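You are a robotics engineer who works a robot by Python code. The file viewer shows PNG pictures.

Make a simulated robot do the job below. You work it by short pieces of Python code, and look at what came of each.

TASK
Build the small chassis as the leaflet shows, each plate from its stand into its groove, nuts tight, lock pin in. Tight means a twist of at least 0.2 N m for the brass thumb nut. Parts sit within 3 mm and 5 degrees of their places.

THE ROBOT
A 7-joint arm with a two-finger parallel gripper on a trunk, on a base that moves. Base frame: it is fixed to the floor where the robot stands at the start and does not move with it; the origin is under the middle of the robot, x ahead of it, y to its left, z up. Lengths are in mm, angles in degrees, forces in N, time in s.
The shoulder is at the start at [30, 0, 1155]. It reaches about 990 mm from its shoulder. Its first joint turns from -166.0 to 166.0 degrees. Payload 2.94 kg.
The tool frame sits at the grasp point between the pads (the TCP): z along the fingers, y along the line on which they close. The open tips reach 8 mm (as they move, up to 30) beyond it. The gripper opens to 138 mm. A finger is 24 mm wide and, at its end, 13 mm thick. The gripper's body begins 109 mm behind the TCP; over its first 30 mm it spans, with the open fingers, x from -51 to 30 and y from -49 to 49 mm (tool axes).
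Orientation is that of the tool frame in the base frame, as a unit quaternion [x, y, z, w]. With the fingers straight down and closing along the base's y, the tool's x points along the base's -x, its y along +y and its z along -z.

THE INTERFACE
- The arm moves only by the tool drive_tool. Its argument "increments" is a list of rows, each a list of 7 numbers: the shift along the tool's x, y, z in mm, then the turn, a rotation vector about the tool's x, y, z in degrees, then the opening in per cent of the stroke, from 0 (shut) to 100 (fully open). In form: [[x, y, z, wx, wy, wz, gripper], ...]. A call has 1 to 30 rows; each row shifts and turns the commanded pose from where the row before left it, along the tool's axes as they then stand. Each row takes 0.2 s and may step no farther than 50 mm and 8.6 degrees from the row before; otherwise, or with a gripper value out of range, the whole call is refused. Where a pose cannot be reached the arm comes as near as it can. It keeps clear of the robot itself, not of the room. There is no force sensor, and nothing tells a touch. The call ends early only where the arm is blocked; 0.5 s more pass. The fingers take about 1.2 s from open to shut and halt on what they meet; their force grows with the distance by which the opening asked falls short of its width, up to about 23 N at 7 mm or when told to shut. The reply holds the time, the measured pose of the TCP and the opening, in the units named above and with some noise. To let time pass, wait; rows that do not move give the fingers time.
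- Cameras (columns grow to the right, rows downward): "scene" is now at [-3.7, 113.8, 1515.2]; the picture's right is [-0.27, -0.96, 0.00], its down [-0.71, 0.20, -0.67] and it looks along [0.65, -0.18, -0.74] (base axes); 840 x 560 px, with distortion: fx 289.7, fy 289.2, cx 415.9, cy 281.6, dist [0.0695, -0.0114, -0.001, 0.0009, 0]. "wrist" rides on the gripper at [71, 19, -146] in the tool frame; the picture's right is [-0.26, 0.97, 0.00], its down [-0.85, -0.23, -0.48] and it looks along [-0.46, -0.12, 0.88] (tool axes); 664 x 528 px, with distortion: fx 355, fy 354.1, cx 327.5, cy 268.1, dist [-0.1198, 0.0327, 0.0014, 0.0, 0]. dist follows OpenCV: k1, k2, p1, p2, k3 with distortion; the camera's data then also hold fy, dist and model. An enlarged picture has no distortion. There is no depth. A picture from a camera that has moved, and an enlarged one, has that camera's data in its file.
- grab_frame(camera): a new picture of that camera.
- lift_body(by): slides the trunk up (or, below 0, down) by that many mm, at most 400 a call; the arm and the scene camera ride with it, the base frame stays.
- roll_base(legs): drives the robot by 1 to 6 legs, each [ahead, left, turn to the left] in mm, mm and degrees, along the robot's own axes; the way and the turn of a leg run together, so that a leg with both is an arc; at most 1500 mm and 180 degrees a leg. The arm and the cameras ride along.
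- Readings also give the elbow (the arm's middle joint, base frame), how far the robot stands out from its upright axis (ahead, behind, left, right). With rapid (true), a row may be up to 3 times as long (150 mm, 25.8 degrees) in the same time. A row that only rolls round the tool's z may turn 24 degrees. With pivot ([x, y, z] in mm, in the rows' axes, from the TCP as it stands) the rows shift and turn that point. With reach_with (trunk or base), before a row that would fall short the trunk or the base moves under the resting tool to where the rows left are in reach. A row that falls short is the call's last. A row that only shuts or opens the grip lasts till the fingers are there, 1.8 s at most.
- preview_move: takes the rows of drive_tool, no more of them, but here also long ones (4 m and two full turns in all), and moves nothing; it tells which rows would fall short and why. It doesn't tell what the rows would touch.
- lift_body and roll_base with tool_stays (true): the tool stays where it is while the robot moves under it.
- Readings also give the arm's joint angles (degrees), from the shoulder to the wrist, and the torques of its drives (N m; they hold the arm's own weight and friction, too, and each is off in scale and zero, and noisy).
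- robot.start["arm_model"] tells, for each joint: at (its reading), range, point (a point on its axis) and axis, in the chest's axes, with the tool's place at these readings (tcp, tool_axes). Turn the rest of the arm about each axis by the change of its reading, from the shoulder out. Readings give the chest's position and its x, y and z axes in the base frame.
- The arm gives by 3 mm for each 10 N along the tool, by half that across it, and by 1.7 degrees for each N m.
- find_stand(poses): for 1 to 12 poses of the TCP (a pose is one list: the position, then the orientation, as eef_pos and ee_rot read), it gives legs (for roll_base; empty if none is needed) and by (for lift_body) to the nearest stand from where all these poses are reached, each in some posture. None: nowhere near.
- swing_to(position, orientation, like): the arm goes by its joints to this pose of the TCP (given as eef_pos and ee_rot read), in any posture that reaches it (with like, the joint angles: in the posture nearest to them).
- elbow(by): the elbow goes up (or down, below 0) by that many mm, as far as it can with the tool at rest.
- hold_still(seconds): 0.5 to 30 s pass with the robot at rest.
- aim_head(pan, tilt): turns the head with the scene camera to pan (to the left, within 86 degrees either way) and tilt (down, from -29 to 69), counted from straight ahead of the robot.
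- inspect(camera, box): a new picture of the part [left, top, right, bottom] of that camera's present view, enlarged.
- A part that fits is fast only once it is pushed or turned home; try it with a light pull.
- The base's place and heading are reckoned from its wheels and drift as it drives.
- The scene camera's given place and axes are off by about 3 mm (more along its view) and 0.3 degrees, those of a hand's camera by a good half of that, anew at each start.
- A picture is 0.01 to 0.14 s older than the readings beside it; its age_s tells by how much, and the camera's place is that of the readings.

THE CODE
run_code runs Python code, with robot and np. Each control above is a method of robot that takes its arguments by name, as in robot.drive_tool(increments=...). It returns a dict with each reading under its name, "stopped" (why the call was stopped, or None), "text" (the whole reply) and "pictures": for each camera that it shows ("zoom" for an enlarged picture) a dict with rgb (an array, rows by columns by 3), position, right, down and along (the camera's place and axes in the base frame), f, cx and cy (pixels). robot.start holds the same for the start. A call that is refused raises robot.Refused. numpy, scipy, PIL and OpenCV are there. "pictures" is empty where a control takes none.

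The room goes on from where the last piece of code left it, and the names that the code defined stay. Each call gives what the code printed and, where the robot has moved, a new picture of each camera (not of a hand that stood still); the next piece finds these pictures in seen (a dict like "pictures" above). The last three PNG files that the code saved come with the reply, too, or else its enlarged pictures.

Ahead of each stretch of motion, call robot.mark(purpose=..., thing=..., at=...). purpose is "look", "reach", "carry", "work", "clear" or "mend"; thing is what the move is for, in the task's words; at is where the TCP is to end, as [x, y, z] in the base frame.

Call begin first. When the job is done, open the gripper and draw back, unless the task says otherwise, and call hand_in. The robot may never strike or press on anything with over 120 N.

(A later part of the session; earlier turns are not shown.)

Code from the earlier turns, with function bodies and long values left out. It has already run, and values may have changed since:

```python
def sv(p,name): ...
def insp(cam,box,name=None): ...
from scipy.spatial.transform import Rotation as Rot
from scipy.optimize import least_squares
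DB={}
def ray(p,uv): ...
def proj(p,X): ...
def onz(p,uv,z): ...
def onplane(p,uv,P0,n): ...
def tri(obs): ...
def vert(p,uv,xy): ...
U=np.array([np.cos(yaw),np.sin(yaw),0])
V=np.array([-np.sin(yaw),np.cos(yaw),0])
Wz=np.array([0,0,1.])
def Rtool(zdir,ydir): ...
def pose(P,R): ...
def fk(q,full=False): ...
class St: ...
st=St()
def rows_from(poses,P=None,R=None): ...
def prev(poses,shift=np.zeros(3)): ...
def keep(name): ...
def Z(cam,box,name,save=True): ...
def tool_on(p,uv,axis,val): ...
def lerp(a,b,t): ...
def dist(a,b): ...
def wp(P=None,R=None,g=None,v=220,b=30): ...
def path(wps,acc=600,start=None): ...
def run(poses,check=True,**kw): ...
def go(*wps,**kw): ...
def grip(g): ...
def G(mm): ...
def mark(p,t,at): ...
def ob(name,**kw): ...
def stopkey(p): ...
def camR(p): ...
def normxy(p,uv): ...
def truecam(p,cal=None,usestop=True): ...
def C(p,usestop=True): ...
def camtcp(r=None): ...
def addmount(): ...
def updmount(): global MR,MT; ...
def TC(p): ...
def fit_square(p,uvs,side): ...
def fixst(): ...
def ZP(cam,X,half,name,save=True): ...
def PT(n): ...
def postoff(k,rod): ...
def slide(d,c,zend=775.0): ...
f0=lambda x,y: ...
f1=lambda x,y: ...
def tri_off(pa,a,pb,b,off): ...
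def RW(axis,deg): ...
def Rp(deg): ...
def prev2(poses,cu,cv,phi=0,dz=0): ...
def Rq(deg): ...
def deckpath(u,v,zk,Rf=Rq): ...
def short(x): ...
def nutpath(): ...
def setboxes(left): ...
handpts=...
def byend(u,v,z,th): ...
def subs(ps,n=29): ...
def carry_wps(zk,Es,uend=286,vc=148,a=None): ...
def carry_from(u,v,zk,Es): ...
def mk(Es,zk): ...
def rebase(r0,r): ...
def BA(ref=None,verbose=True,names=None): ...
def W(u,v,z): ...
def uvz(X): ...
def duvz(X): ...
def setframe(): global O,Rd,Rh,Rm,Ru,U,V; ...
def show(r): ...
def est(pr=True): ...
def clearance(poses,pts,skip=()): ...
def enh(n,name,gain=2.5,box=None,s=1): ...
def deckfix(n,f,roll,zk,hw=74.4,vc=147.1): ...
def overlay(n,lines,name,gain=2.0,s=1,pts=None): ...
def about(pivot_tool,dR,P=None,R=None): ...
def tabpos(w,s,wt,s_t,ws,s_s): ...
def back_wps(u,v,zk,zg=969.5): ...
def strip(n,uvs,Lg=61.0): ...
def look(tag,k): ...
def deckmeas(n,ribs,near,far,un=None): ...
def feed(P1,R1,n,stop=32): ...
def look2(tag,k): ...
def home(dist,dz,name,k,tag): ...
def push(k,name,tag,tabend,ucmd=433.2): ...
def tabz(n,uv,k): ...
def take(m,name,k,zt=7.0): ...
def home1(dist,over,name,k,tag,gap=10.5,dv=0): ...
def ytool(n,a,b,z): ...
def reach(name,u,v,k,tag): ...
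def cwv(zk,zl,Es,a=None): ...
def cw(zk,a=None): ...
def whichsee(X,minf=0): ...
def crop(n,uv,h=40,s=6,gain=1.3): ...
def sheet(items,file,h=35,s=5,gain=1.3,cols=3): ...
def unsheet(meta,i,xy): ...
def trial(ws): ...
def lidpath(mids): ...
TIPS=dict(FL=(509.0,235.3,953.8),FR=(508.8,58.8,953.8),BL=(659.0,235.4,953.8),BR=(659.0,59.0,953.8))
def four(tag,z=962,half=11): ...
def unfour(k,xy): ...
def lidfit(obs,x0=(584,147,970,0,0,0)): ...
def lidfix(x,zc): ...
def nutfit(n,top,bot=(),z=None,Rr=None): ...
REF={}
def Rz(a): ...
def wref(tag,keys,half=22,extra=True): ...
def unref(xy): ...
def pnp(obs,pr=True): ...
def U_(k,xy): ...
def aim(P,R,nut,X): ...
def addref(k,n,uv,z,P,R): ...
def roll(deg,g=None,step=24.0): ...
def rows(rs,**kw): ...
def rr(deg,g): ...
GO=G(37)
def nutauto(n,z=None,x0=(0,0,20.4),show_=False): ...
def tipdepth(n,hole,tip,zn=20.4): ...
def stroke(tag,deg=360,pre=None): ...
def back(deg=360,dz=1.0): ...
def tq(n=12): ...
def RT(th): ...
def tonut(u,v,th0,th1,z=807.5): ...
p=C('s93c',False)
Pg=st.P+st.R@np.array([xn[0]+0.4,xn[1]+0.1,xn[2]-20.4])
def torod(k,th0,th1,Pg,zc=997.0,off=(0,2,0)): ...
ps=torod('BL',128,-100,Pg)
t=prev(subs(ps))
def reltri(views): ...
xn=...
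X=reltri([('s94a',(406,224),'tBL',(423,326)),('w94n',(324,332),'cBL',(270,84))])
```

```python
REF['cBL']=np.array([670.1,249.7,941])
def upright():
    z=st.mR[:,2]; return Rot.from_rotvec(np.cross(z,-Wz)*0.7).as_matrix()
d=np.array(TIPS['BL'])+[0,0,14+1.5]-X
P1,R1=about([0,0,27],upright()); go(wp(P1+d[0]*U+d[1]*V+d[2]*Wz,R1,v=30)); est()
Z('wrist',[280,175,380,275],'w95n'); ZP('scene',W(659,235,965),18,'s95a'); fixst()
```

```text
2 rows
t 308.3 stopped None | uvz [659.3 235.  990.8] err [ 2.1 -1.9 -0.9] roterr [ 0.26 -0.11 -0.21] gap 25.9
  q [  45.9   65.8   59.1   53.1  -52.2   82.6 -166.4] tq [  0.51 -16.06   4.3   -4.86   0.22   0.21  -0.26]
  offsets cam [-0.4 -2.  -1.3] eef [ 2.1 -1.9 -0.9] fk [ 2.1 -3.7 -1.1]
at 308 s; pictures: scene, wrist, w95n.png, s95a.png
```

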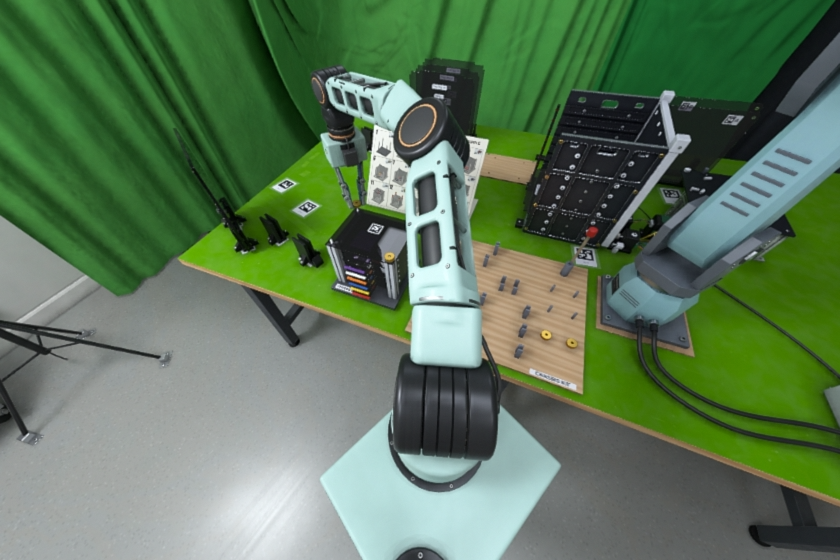

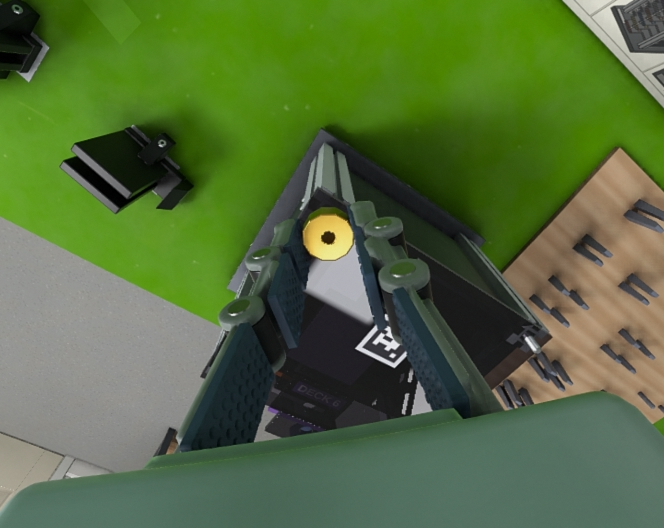

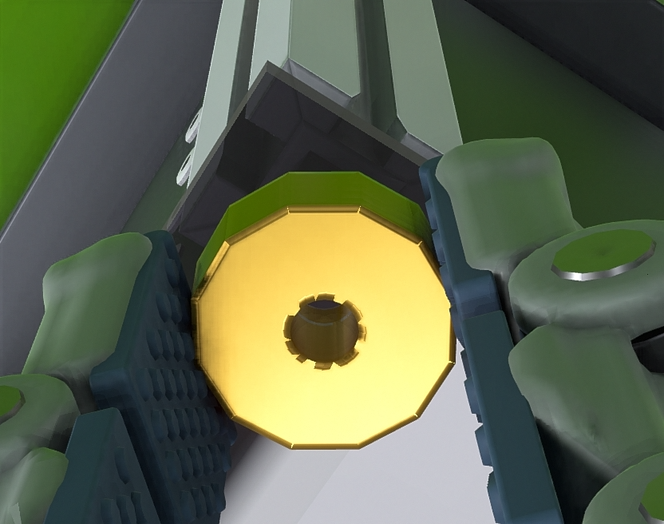

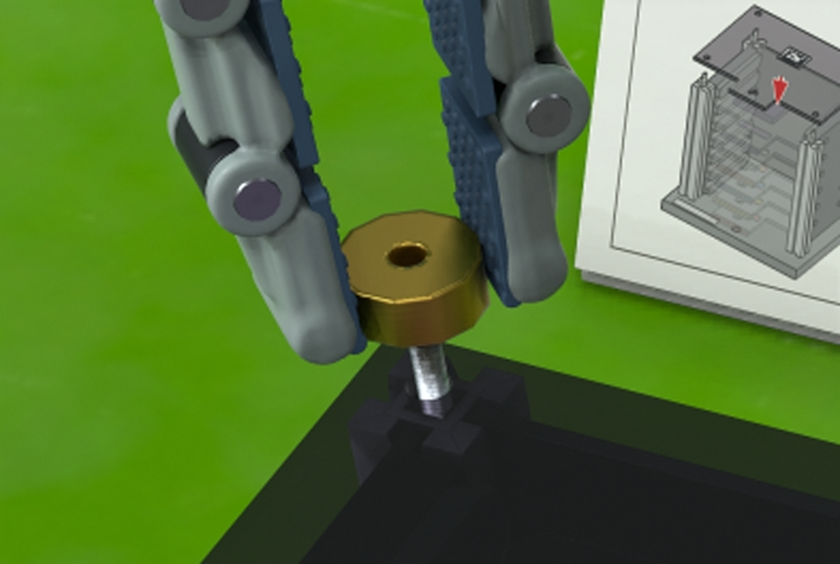

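```python
X=reltri([('s95a',(407,254),'tBL',(423,326)),('w95n',(324,332),'cBL',(268,71))]); d=np.array(TIPS['BL'])+[0,0,14]-X; print(d)
if np.hypot(*d[:2])<1.3:
    Pa=st.P+d[0]*U+d[1]*V
    go(wp(Pa+(d[2]+0.8)*Wz,v=15,b=0.3),wp(Pa+(d[2]-5)*Wz,v=18)); est()
    Z('wrist',[280,175,380,275],'w96n'); ZP('scene',W(659,235,965),18,'s96a'); fixst()
```

```text
s95a tBL offset mm [-0.  -0.5]
w95n cBL offset mm [-0.6  1. ]
point [658.13 235.08 970.32] res [ 0.07 -0.01 -0.06  0.  ]
[ 0.868  0.318 -2.515]
4 rows
t 309.3 stopped None | uvz [659.2 233.7 983.1] err [ 1.1 -3.5 -1.1] roterr [ 0.33  0.03 -0.31] gap 25.0
  q [  45.9   66.3   58.8   53.4  -52.3   81.9 -166.3] tq [  0.01 -15.94   3.89  -4.75   0.05   0.23  -0.15]
  offsets cam [-0.4 -1.3 -1.4] eef [ 1.1 -3.5 -1.1] fk [ 1.3 -3.5 -1.4]
at 309 s; pictures: scene, wrist, w96n.png, s96a.png
```

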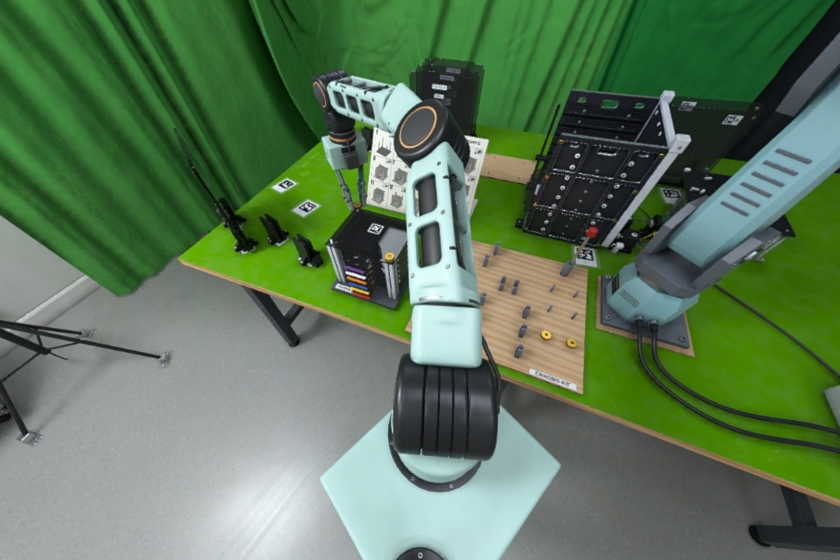

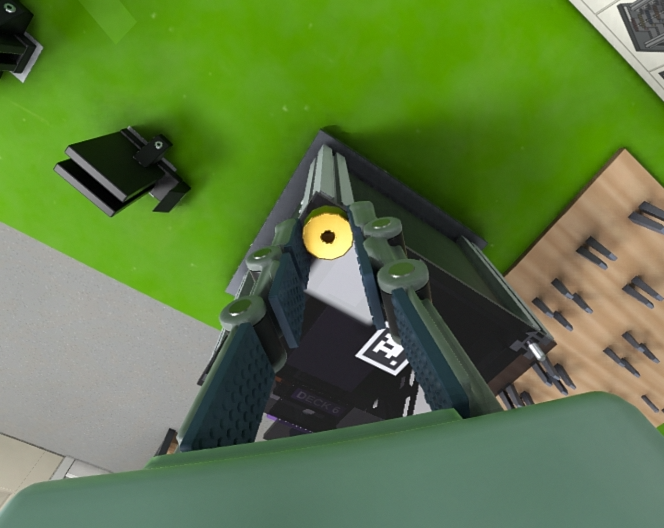

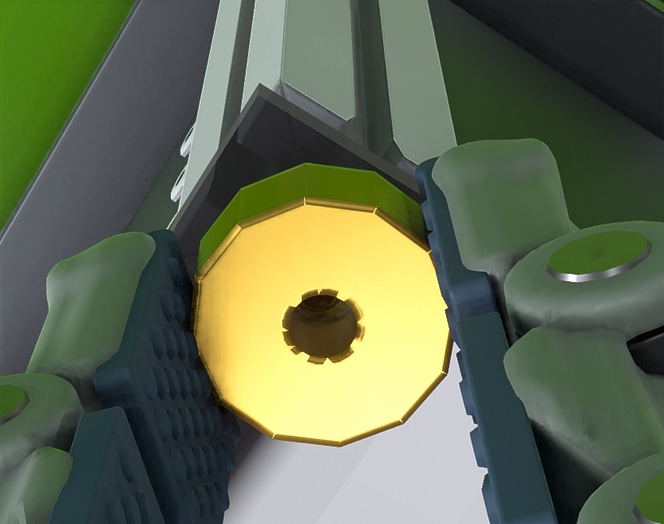

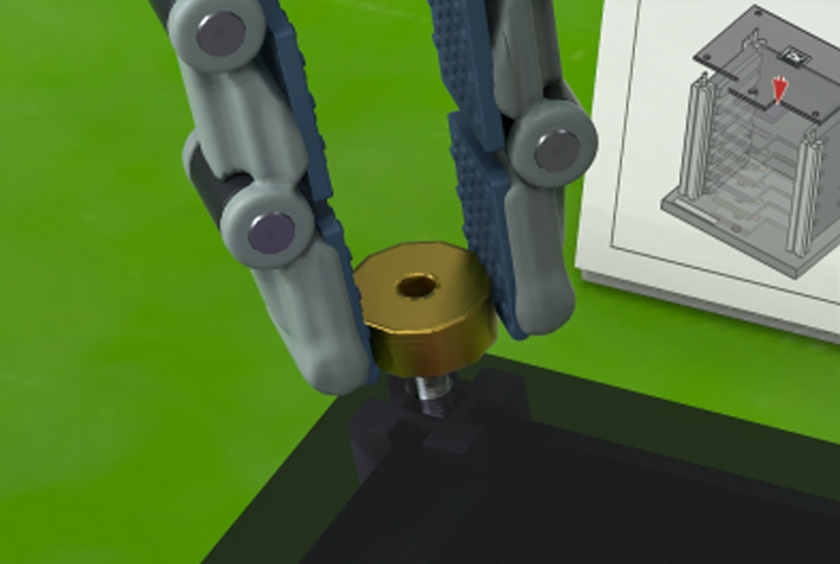

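```python
mark('work','thumb nut',W(659,235.4,976))
rs=[[0,0,3.2,0,0,0,0],[0,0,3.0,0,0,0,0],[0,0,0,0,0,0,0]]+rr(378,0)
t=robot.preview_move(increments=rs)['text']; print(t); assert 'every' in t
rows(rs); est(); Z('wrist',[280,175,380,275],'w97n'); fixst()
```

```text
every row is in reach
t 314.0 stopped None | uvz [659.9 234.3 977.9] err [ 1.8 -2.8 -0.1] roterr [ 0.62  0.32 -0.45] gap 25.0
  q [  4.5  62.6 -46.5  53.5  41.8  77.6 172.6] tq [  1.68 -14.61  -5.15  -4.42  -0.87   0.18  -0.11]
  turn range [0.0, -360.0]
  offsets cam [ 0.6 -2.7  0.2] eef [ 1.8 -2.8 -0.1] fk [ 0.6 -2.3 -0.8]
at 314 s; pictures: scene, wrist, w97n.png
```

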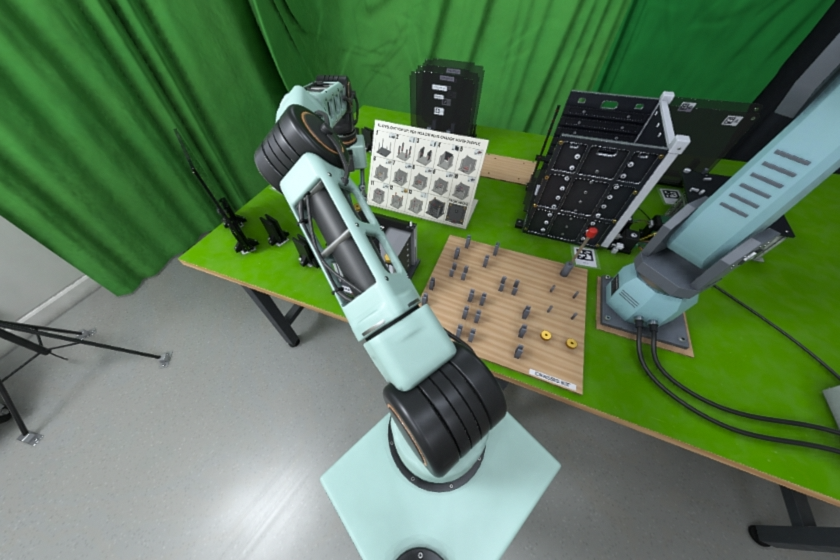

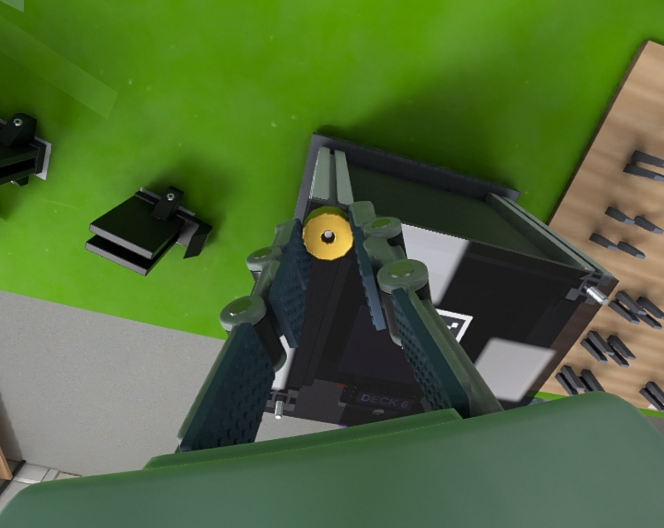

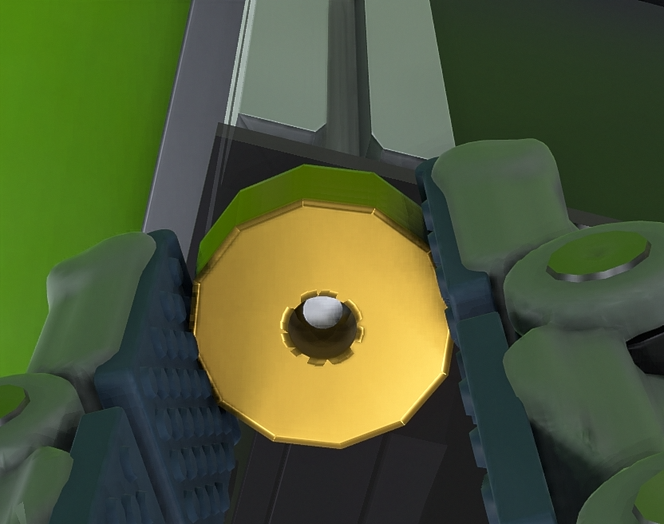

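```python
tipdepth('w97n',(322,328),(322,311))
rs=[[0,0,0,0,0,0,GO]]+rr(-384,GO); t=robot.preview_move(increments=rs)['text']; print(t); assert 'every' in t
rows(rs); est(); Z('wrist',[280,175,380,275],'w98n'); fixst()
```

```text
w97n tip below nut top 4.28 [ 0. -0.]
every row is in reach
t 318.8 stopped None | uvz [659.8 233.9 978.1] err [ 1.8 -3.2  0.1] roterr [ 0.13  0.2  -0.32] gap 37.3
  q [  45.8   66.6   58.    53.5  -51.9   81.3 -172.4] tq [  0.74 -15.49   3.61  -4.22   0.08  -0.03  -0.12]
  turn range [360.0, 0.0]
  offsets cam [ 1.3 -3.  -0.4] eef [ 1.8 -3.2  0.1] fk [ 1.2 -4.3 -1.4]
at 319 s; pictures: scene, wrist, w98n.png
```

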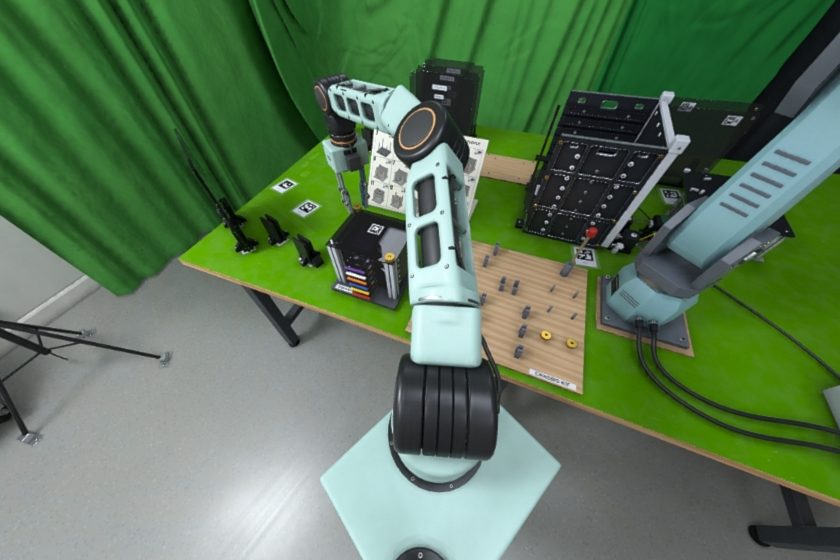

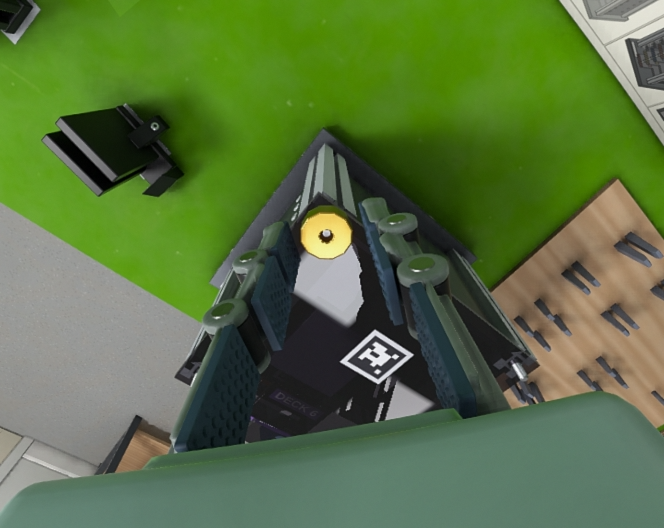

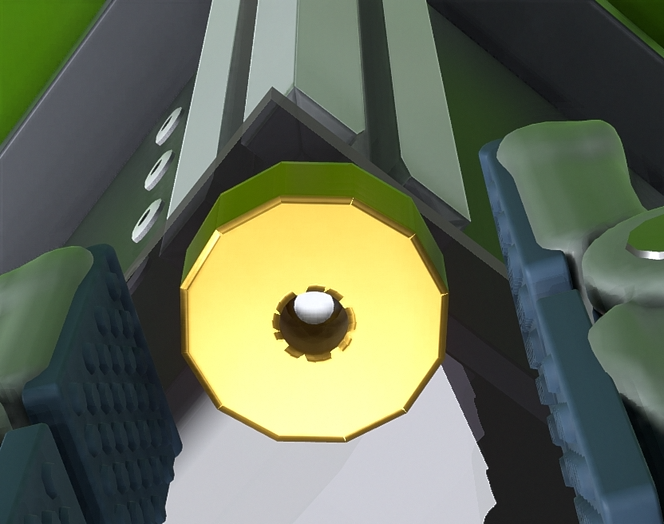

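```python
h=onz(TC('w98n'),(314,323),20.6); print(h)
def stroke(tag,deg=384,pre=None):
    rs=([list(pre)+[0,0,0,GO]] if pre is not None else [])+[[0,0,0,0,0,0,0]]+rr(deg,0)
    t=robot.preview_move(increments=rs)['text']; assert 'every' in t,t
    rows(rs); est(); Z('wrist',[280,175,380,275],'w%sn'%tag); fixst()
def back(deg=384,dz=1.0):
    # the hand follows the nut down while the fingers open
    rs=[[0,0,dz,0,0,0,GO],[0,0,0,0,0,0,GO]]+rr(-deg,GO); rs=rs[1:2]+[[0,0,dz,0,0,-8,GO]]+rr(-(deg-8),GO)
    t=robot.preview_move(increments=rs)['text']; assert 'every' in t,t
    rows(rs)
stroke('99',380,pre=(h[0]+0.2,h[1]+0.1,0.6)); back(380,1.1); stroke('100',380)
```

```text
[ 1.111 -0.724 20.6  ]
t 323.3 stopped None | uvz [660.3 235.5 976.3] err [ 1.9 -3.1 -1. ] roterr [ 0.59  0.44 -0.43] gap 26.9
  q [  8.4  60.1 -36.   52.9  32.4  75.2 172.3] tq [ -0.02 -16.47  -3.79  -6.94  -0.05  -0.13  -0.18]
  turn range [0.0, -360.0]
  offsets cam [ 0.7 -3.  -0. ] eef [ 1.9 -3.1 -1. ] fk [ 2.2 -1.3 -1.9]
t 328.2 stopped None | uvz [659.2 235.6 973.6] err [ 0.8 -2.9 -2.6] roterr [ 0.43  0.08 -0.16] gap 37.3
  q [  45.5   66.8   57.7   53.3  -51.8   80.9 -172.6] tq [  0.26 -15.41   3.7   -3.99   0.08   0.03  -0.13]
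  turn range [360.0, 0.0]
t 333.3 stopped None | uvz [660.  235.4 973.8] err [ 1.7 -3.2 -2.4] roterr [ 0.36  0.39 -0.17] gap 25.2
  q [  8.3  60.3 -35.9  52.9  32.   75.  172.2] tq [ -0.1  -18.91  -3.87  -7.85  -0.01  -0.33  -0.15]
  turn range [0.0, -360.0]
  offsets cam [-0.  -1.2 -3. ] eef [ 1.7 -3.2 -2.4] fk [ 2.1 -1.9 -1.3]
at 333 s; pictures: scene, wrist, w99n.png, w100n.png
```

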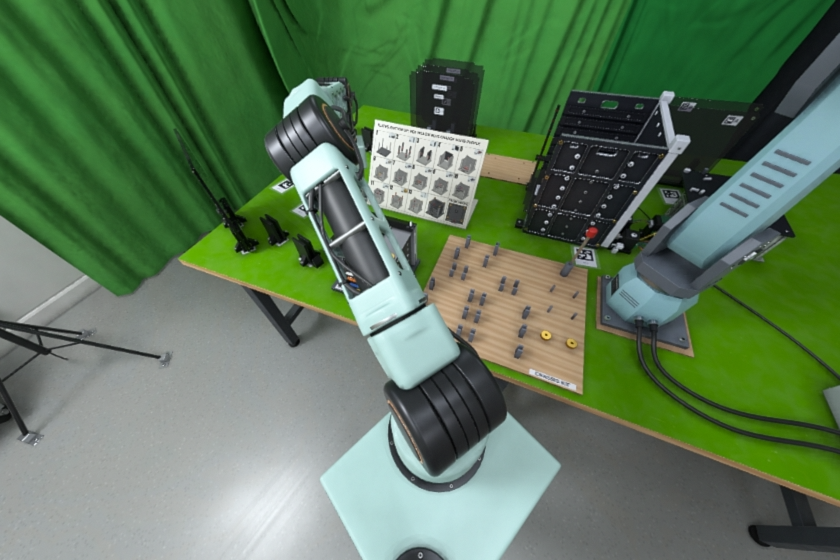

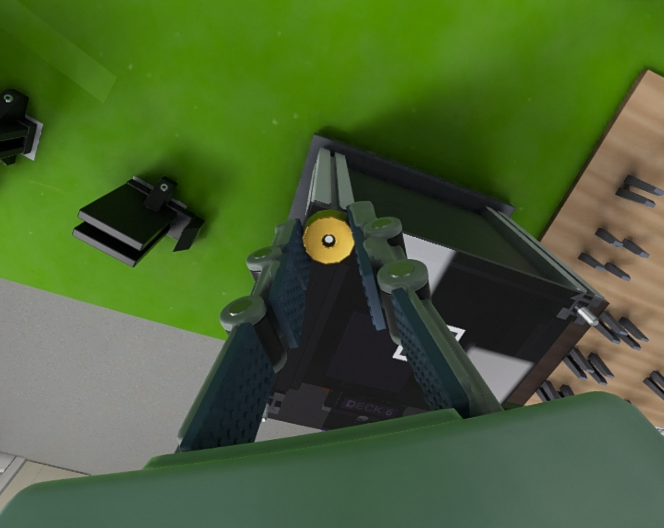

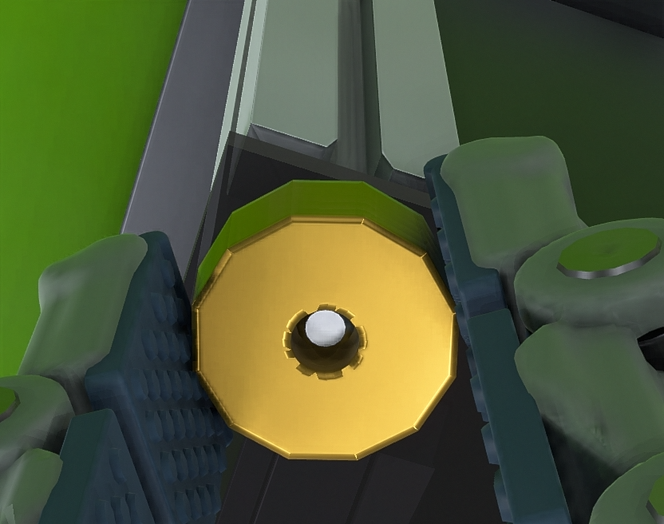

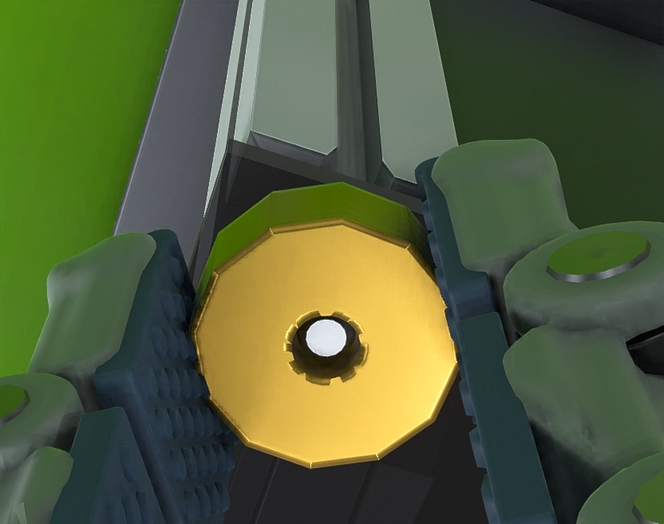

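```python
back(380,0.3); stroke('101',384)
Z('wrist',[315,226,343,250],'w101b',False); fixst(); enh('w101b','w101b.png',1.2)
```

```text
t 338.4 stopped None | uvz [660.9 235.1 975.3] err [ 2.6 -3.5 -0.6] roterr [ 0.27 -0.12 -0.  ] gap 37.0
  q [  45.6   67.    58.3   53.   -52.4   81.3 -172.7] tq [  0.   -16.3    3.64  -4.41   0.03   0.21  -0.16]
  turn range [360.0, 0.0]
t 343.1 stopped None | uvz [659.5 235.6 974.6] err [ 1.1 -3.  -1.3] roterr [ 0.47  0.52 -0.7 ] gap 27.1
  q [  4.2  63.6 -48.2  53.   43.4  78.2 172.4] tq [ -0.17 -17.15  -4.56  -6.99   0.37  -0.82  -0.23]
  turn range [0.0, -360.0]
  offsets cam [-0.9 -3.8  0.1] eef [ 1.1 -3.  -1.3] fk [ 2.4 -3.1  0.2]
at 343 s; pictures: scene, wrist, w101n.png, w101b.png
```

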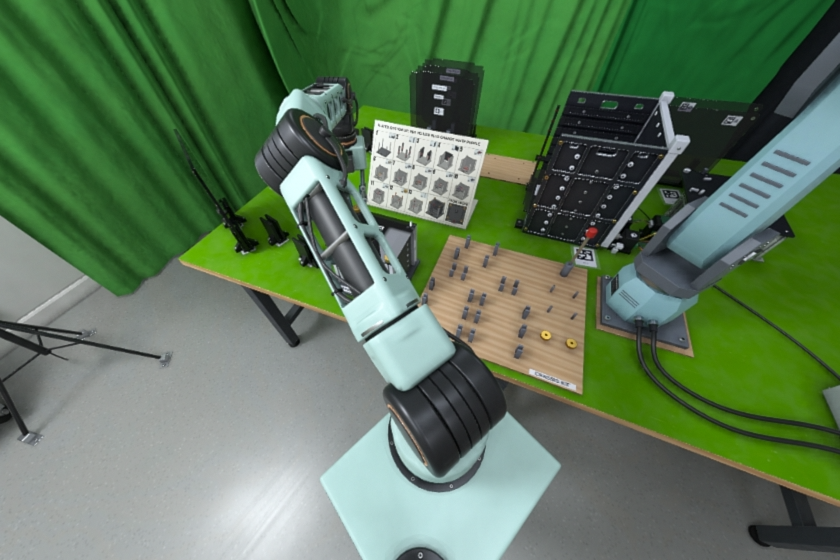

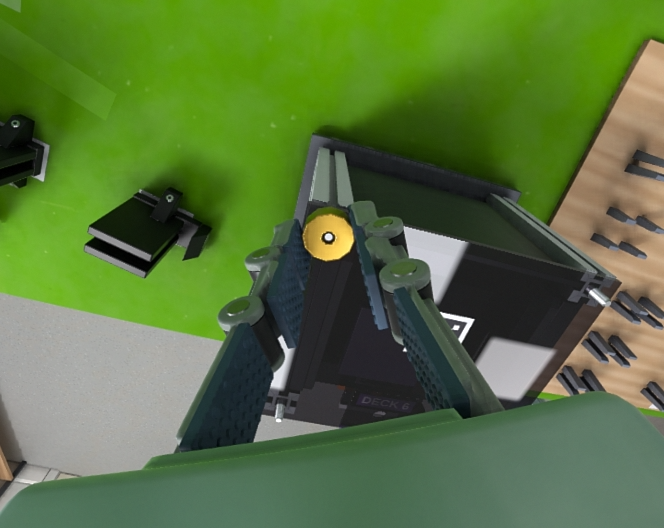

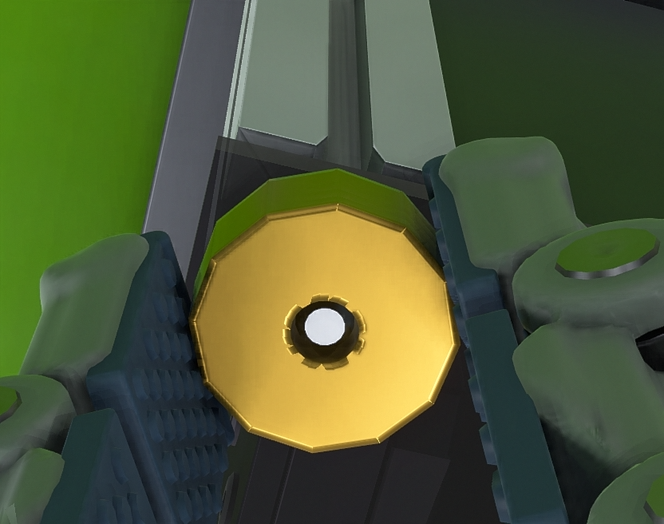

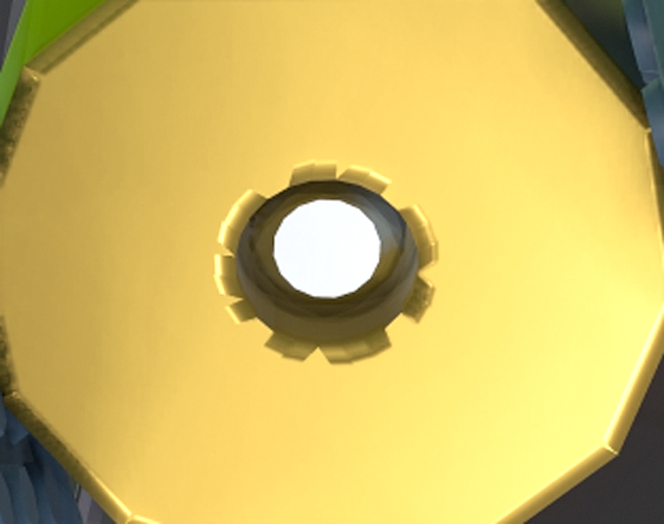

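```python
rows([[0,0,0,0,0,0,GO]]+rr(-67.5,GO)); Z('wrist',[280,175,380,275],'w102n',False); fixst(); 
r=rows([[0,0,0,0,0,0,0],[0,0,0,0,0,6,0]]); Z('wrist',[280,175,380,275],'w103n'); fixst(); sv(DB['w102n'],'w102n.png')
```

```text
t 345.4 stopped None | uvz [660.8 235.7 975. ] err [ 2.4 -2.9 -0.9] roterr [ 0.57 -0.05 -0.14] gap 37.0
  q [  8.   60.2 -36.6  53.5  32.6  74.6 108.4] tq [  0.15 -15.85  -3.29  -6.1    0.19   0.02  -0.17]
  turn range [70.0, -310.0]
t 346.3 stopped None | uvz [660.5 236.  973.9] err [ 2.2 -2.5 -2. ] roterr [0.1  0.29 0.56] gap 26.8
  q [  7.8  60.9 -37.4  52.5  33.2  75.6 113.7] tq [  0.34 -16.29  -3.95  -6.81   0.4   -1.2    0.2 ]
  turn range [60.0, -310.0]
at 346 s; pictures: scene, wrist, w103n.png, w102n.png
```

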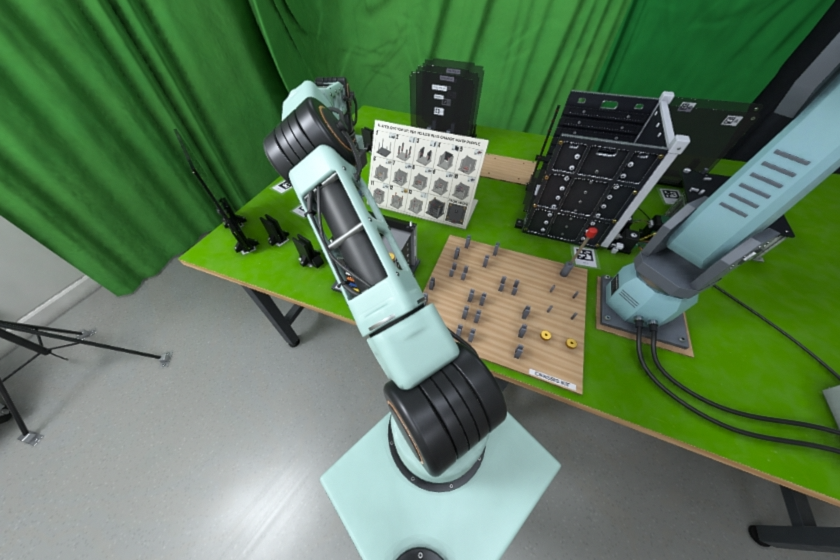

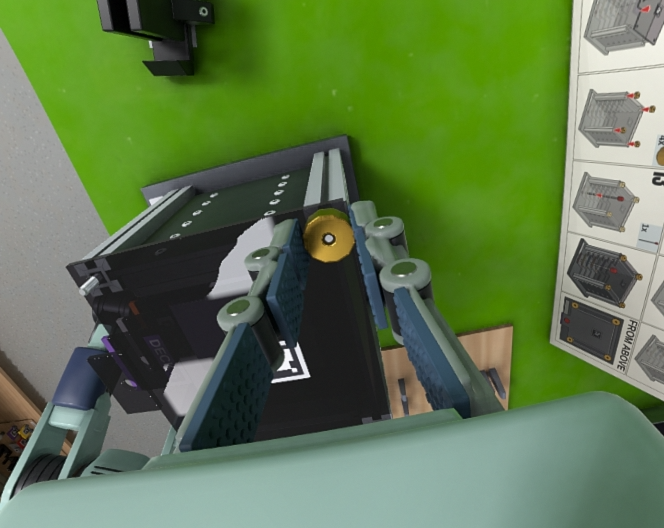

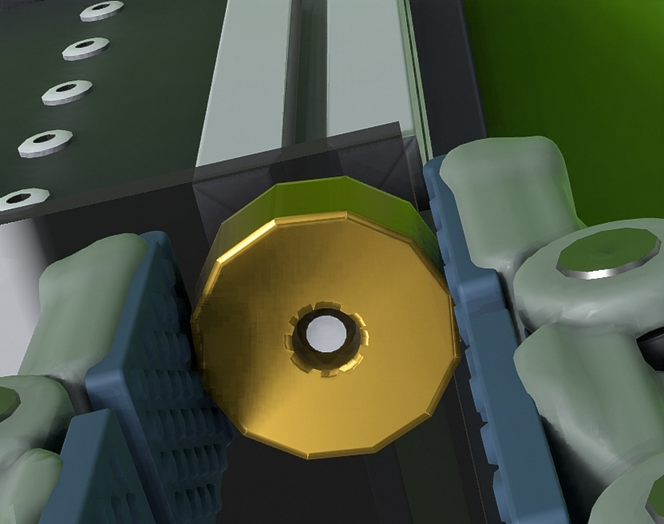

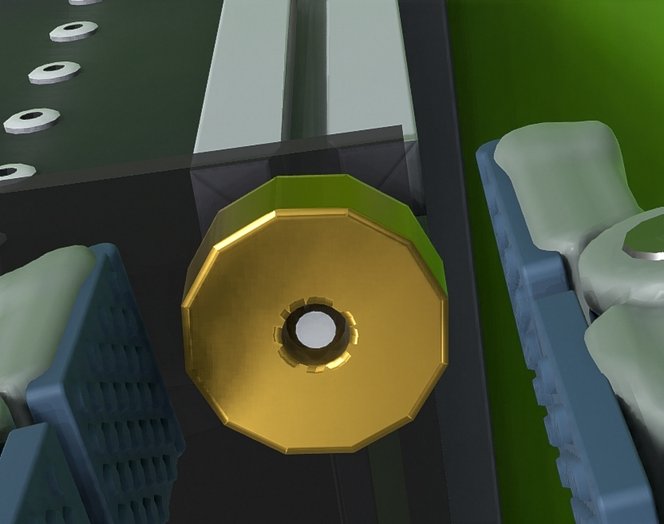

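```python
def theta(guess):
    d=np.degrees(Rot.from_matrix(RT(guess).T@st.R).as_rotvec()); return guess+d[2]
th_now=theta(216); print(th_now)
def tonut(u,v,th0,th1,z=807.5):
    a=uvz(st.P); f=lambda s:RT(th0+(th1-th0)*s); s_=(a[1]+50)/(a[1]-v)
    return path([wp(W(a[0],a[1],1008),v=110,b=12),wp(W(a[0]*(1-s_)+u*s_,-50,1030),f(0.1+s_*0.8),G(39),v=240,b=70),wp(W(u,v+10,905),f(0.96),v=240,b=50),wp(W(u,v,860),f(1),v=160,b=15),wp(W(u,v,z),v=110)],start=(st.P,st.R,GO))
ps=tonut(541,-386.5,th_now,60); print(len(ps),clearance(ps[3:],handpts)); t=prev(subs(ps)); print(t); assert 'every' in t
mark('clear','thumb nut',W(659,235,1008))
rows([[0,0,0,0,0,0,GO]])
mark('reach','thumb nut',W(539.8,-388.3,803))
run(ps); est(); Z('wrist',[280,175,380,275],'w104n'); fixst(); xn=nutauto('w104n',x0=(0,0,22))
ZP('scene',W(570,147,930),52,'s104c',False); fixst(); enh('s104c','s104c.png',1.6)
```

```text
216.49999861107753
24 {'chassis': (27.3, 0), 'table': (14.5, 20), 'clipsR': (31.0, 20)}
every row is in reach
t 347.1 stopped None | uvz [661.1 236.2 973.9] err [ 2.7 -2.4 -2. ] roterr [ 0.24 -0.04 -0.26] gap 36.7
  q [  7.6  60.7 -37.5  53.   33.3  75.1 114.4] tq [  0.6  -15.78  -3.47  -6.3    0.14   0.19  -0.13]
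  turn range [60.0, -310.0]
t 352.3 stopped None | uvz [ 541.5 -388.   802.1] err [ 0.5 -1.5 -5.4] roterr [ 0.2   0.11 -0.23] gap 37.8
  q [  84.5   44.5   -7.5  114.5   14.4   22.  -107.6] tq [  0.61 -12.28  -0.96  -2.85   0.21   0.01  -0.25]
  offsets cam [-0.1 -1.  -3.9] eef [ 0.5 -1.5 -5.4] fk [ 0.6 -2.6 -4.6]
nut [-0.71  1.22 20.85  7.53] inliers 0.66
at 352 s; pictures: scene, wrist, w104n.png, s104c.png
```

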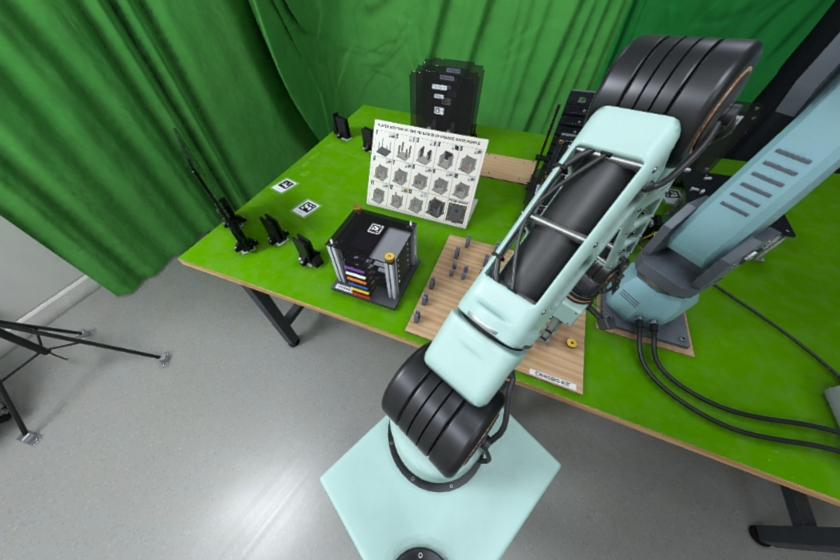

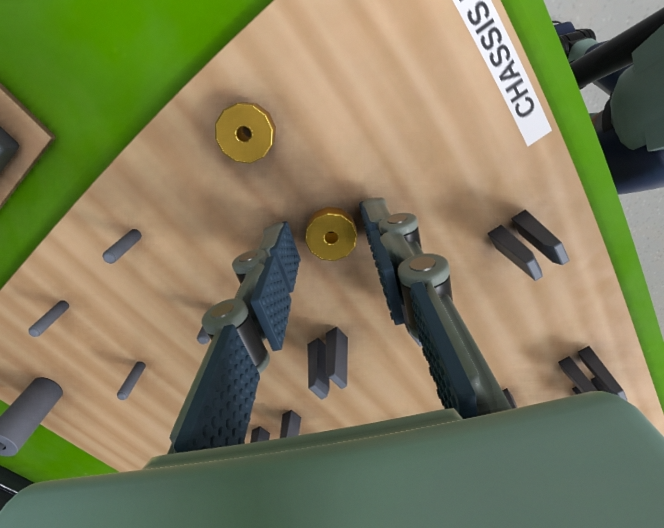

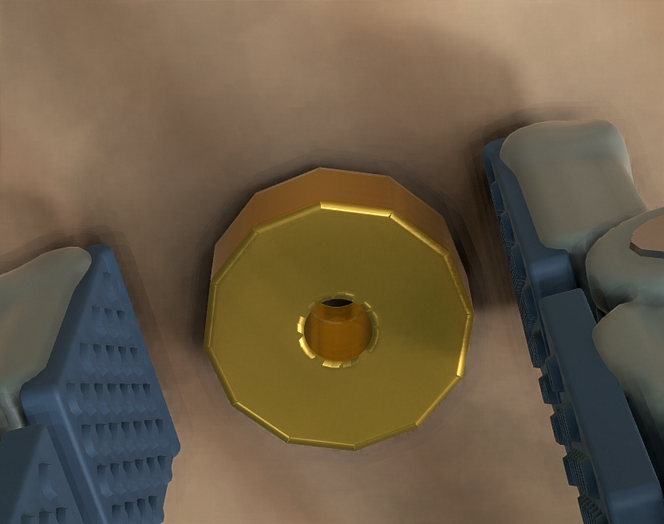

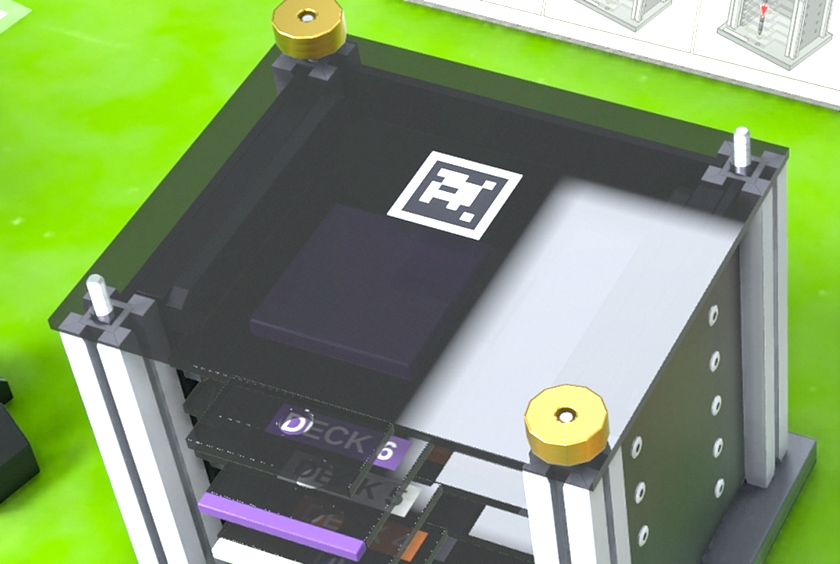

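```python
Pg=st.P+st.R@np.array([xn[0]+0.4,xn[1]+0.1,xn[2]-20.4])
for th1 in(-105,-115,-125,-135):
    ps=torod('FL',60,th1,Pg); t=prev(subs(ps)); print(th1,len(ps),clearance(ps[3:],handpts),t[:60])
    for tot in (384,408):
        ps2=subs(ps,12)+[(ps[-1][0]-20*Wz,RT(th1+a_),0.) for a_ in np.linspace(24,tot,17)]; print('   with stroke:',tot,prev(ps2)[:100])
```

```text
-105 23 {'chassis': (11.0, 19)} every row is in reach
   with stroke: 384 every row is in reach
   with stroke: 408 would fall short: row 29 (row 29: joint 7 at its end (1 is at the shoulder); short by 0.0 mm and 8.0
-115 24 {'chassis': (11.0, 20)} every row is in reach
   with stroke: 384 every row is in reach
   with stroke: 408 every row is in reach
-125 25 {'chassis': (11.0, 21)} every row is in reach
   with stroke: 384 every row is in reach
   with stroke: 408 every row is in reach
-135 26 {'chassis': (11.0, 22)} every row is in reach
   with stroke: 384 every row is in reach
   with stroke: 408 every row is in reach
at 352 s; pictures: scene, wrist
```

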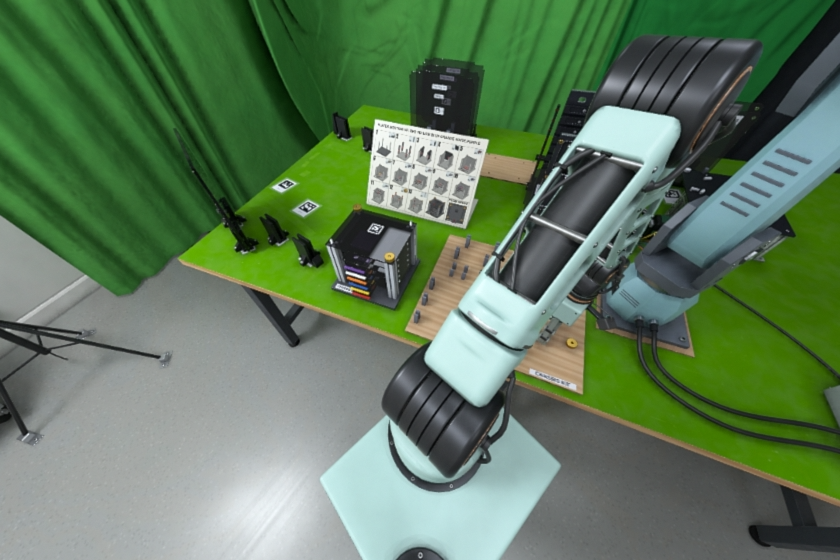

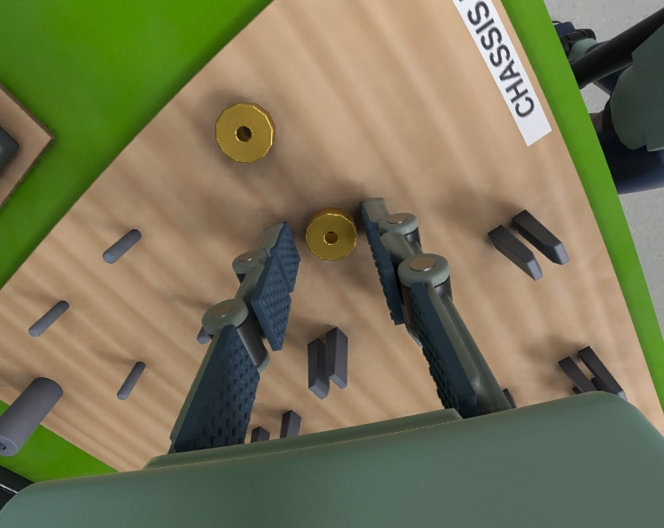

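```python
ps=torod('FL',60,-120,Pg,off=(-1,2.5,0)); t=prev(subs(ps)); print(len(ps),clearance(ps[3:],handpts),t); assert 'every' in t
run([(Pg,st.R,G(34)),(Pg,st.R,0.)],check=False)
mark('carry','thumb nut',W(509,235.3,981))
run(ps,check=False); est()
Z('wrist',[280,175,380,275],'w105n'); ZP('scene',W(509,235,965),18,'s105a'); fixst()
```

```text
24 {'chassis': (11.0, 20)} every row is in reach
t 353.0 stopped None | uvz [ 540.7 -386.6  803.4] err [ 0.8 -0.8 -3.7] roterr [ 0.16 -0.04 -0.23] gap 24.9
  q [  84.5   44.4   -7.5  114.8   14.4   21.8 -107.5] tq [  0.14 -11.95  -1.15  -3.4    0.12   0.24  -0.17]
t 358.3 stopped None | uvz [509.5 236.2 997.5] err [ 1.5 -1.6  0.5] roterr [ 0.27 -0.24 -0.23] gap 24.9
  q [  45.4   45.6   50.    86.9  -37.3   64.8 -172.2] tq [  0.49 -12.88   3.51  -5.38   0.21  -0.03  -0.14]
  offsets cam [ 1.2 -0.9 -0.6] eef [ 1.5 -1.6  0.5] fk [ 1.8 -2.9  0.4]
at 358 s; pictures: scene, wrist, w105n.png, s105a.png
```

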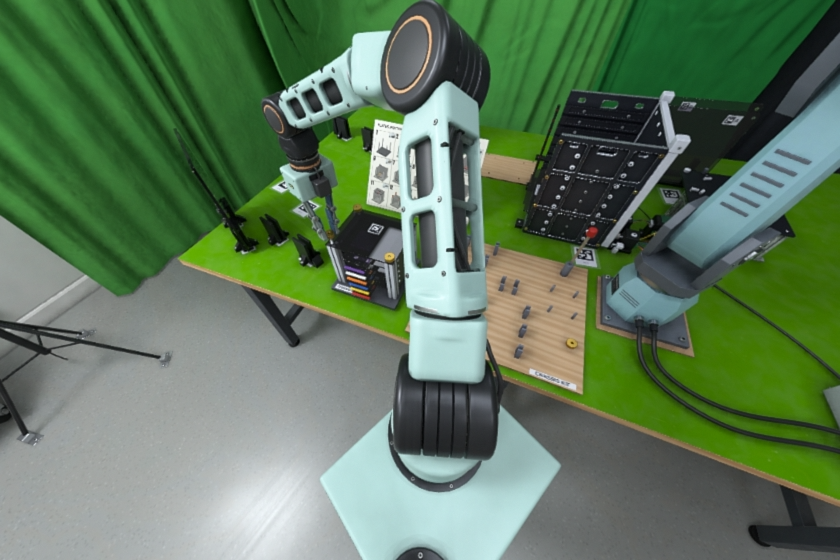

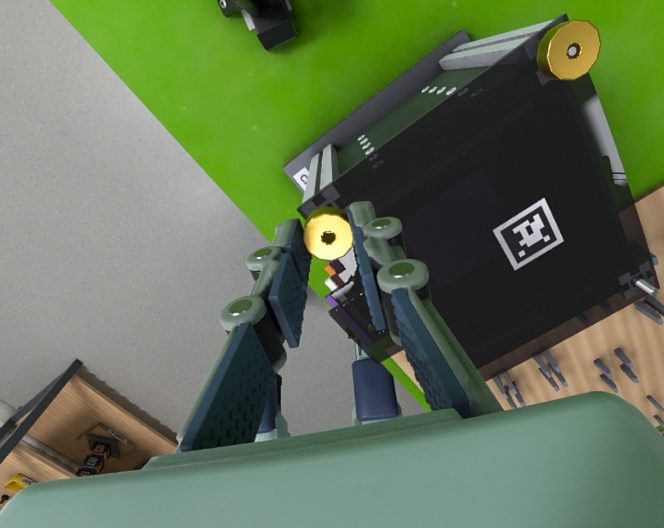

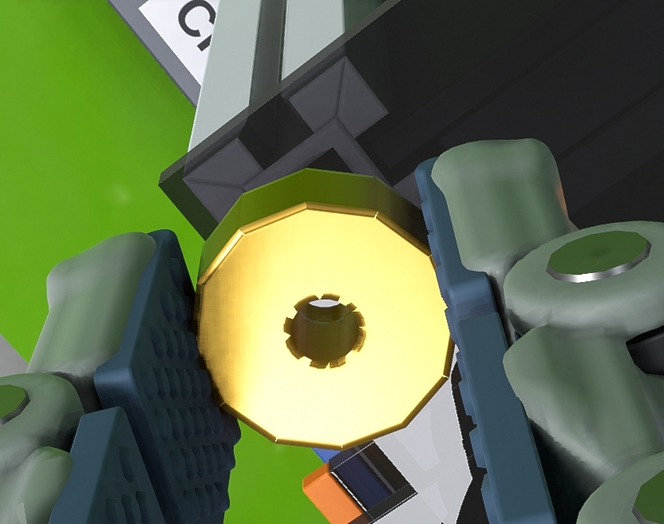

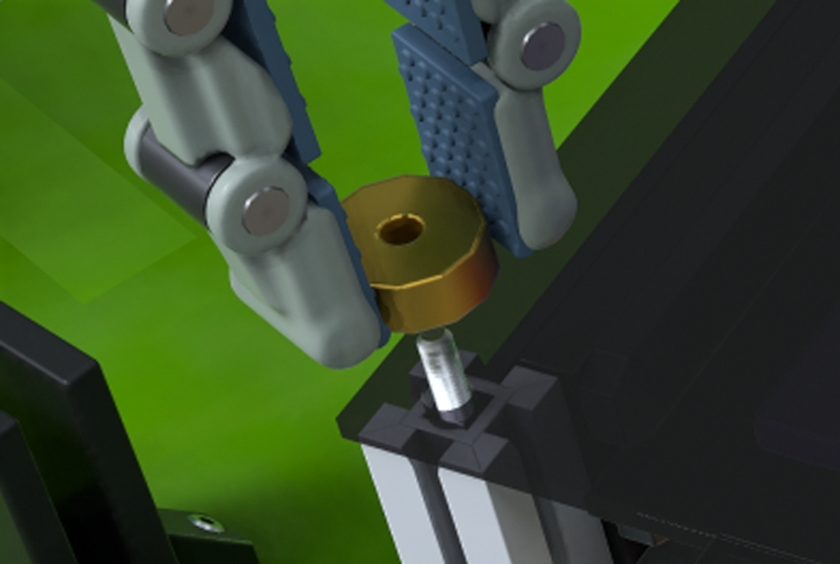

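```python
c=C('s105a',False); dcn=uvz(onz(c,(336,421),941))-uvz(onz(c,(433,333),953.8)); print(dcn,REF['cFL']-REF['tFL'])
REF['cFL']=REF['tFL']+(dcn+REF['cFL']-REF['tFL'])/2
X=reltri([('s105a',(400,229),'tFL',(433,333)),('w105n',(324,331),'cFL',(158,185))]); print(X-TIPS['FL'])
d=np.array(TIPS['FL'])+[0,0,14+2.5]-X
P1,R1=about([0,0,27],upright()); go(wp(P1+d[0]*U+d[1]*V+d[2]*Wz,R1,v=30)); est()
Z('wrist',[280,175,380,275],'w106n'); ZP('scene',W(509,235,965),18,'s106a'); fixst()
```

```text
[-13.434  13.748 -12.8  ] [-12.724  14.099 -12.8  ]
s105a tFL offset mm [-0.4 -0.3]
w105n cFL offset mm [-0.6 -1.2]
point [509.3  235.49 976.42] res [ 0.05 -0.02 -0.05 -0.01]
[ 0.297  0.192 22.617]
2 rows
t 359.0 stopped None | uvz [509.8 235.3 990.8] err [ 2.  -2.4 -0.1] roterr [ 0.12  0.19 -0.14] gap 24.9
  q [  47.    48.1   53.3   86.6  -40.4   66.1 -170.4] tq [  0.58 -12.69   4.29  -5.23   0.09  -0.04  -0.13]
  offsets cam [ 0.3 -2.   0.5] eef [ 2.  -2.4 -0.1] fk [ 2.  -2.3  0.2]
at 359 s; pictures: scene, wrist, w106n.png, s106a.png
```

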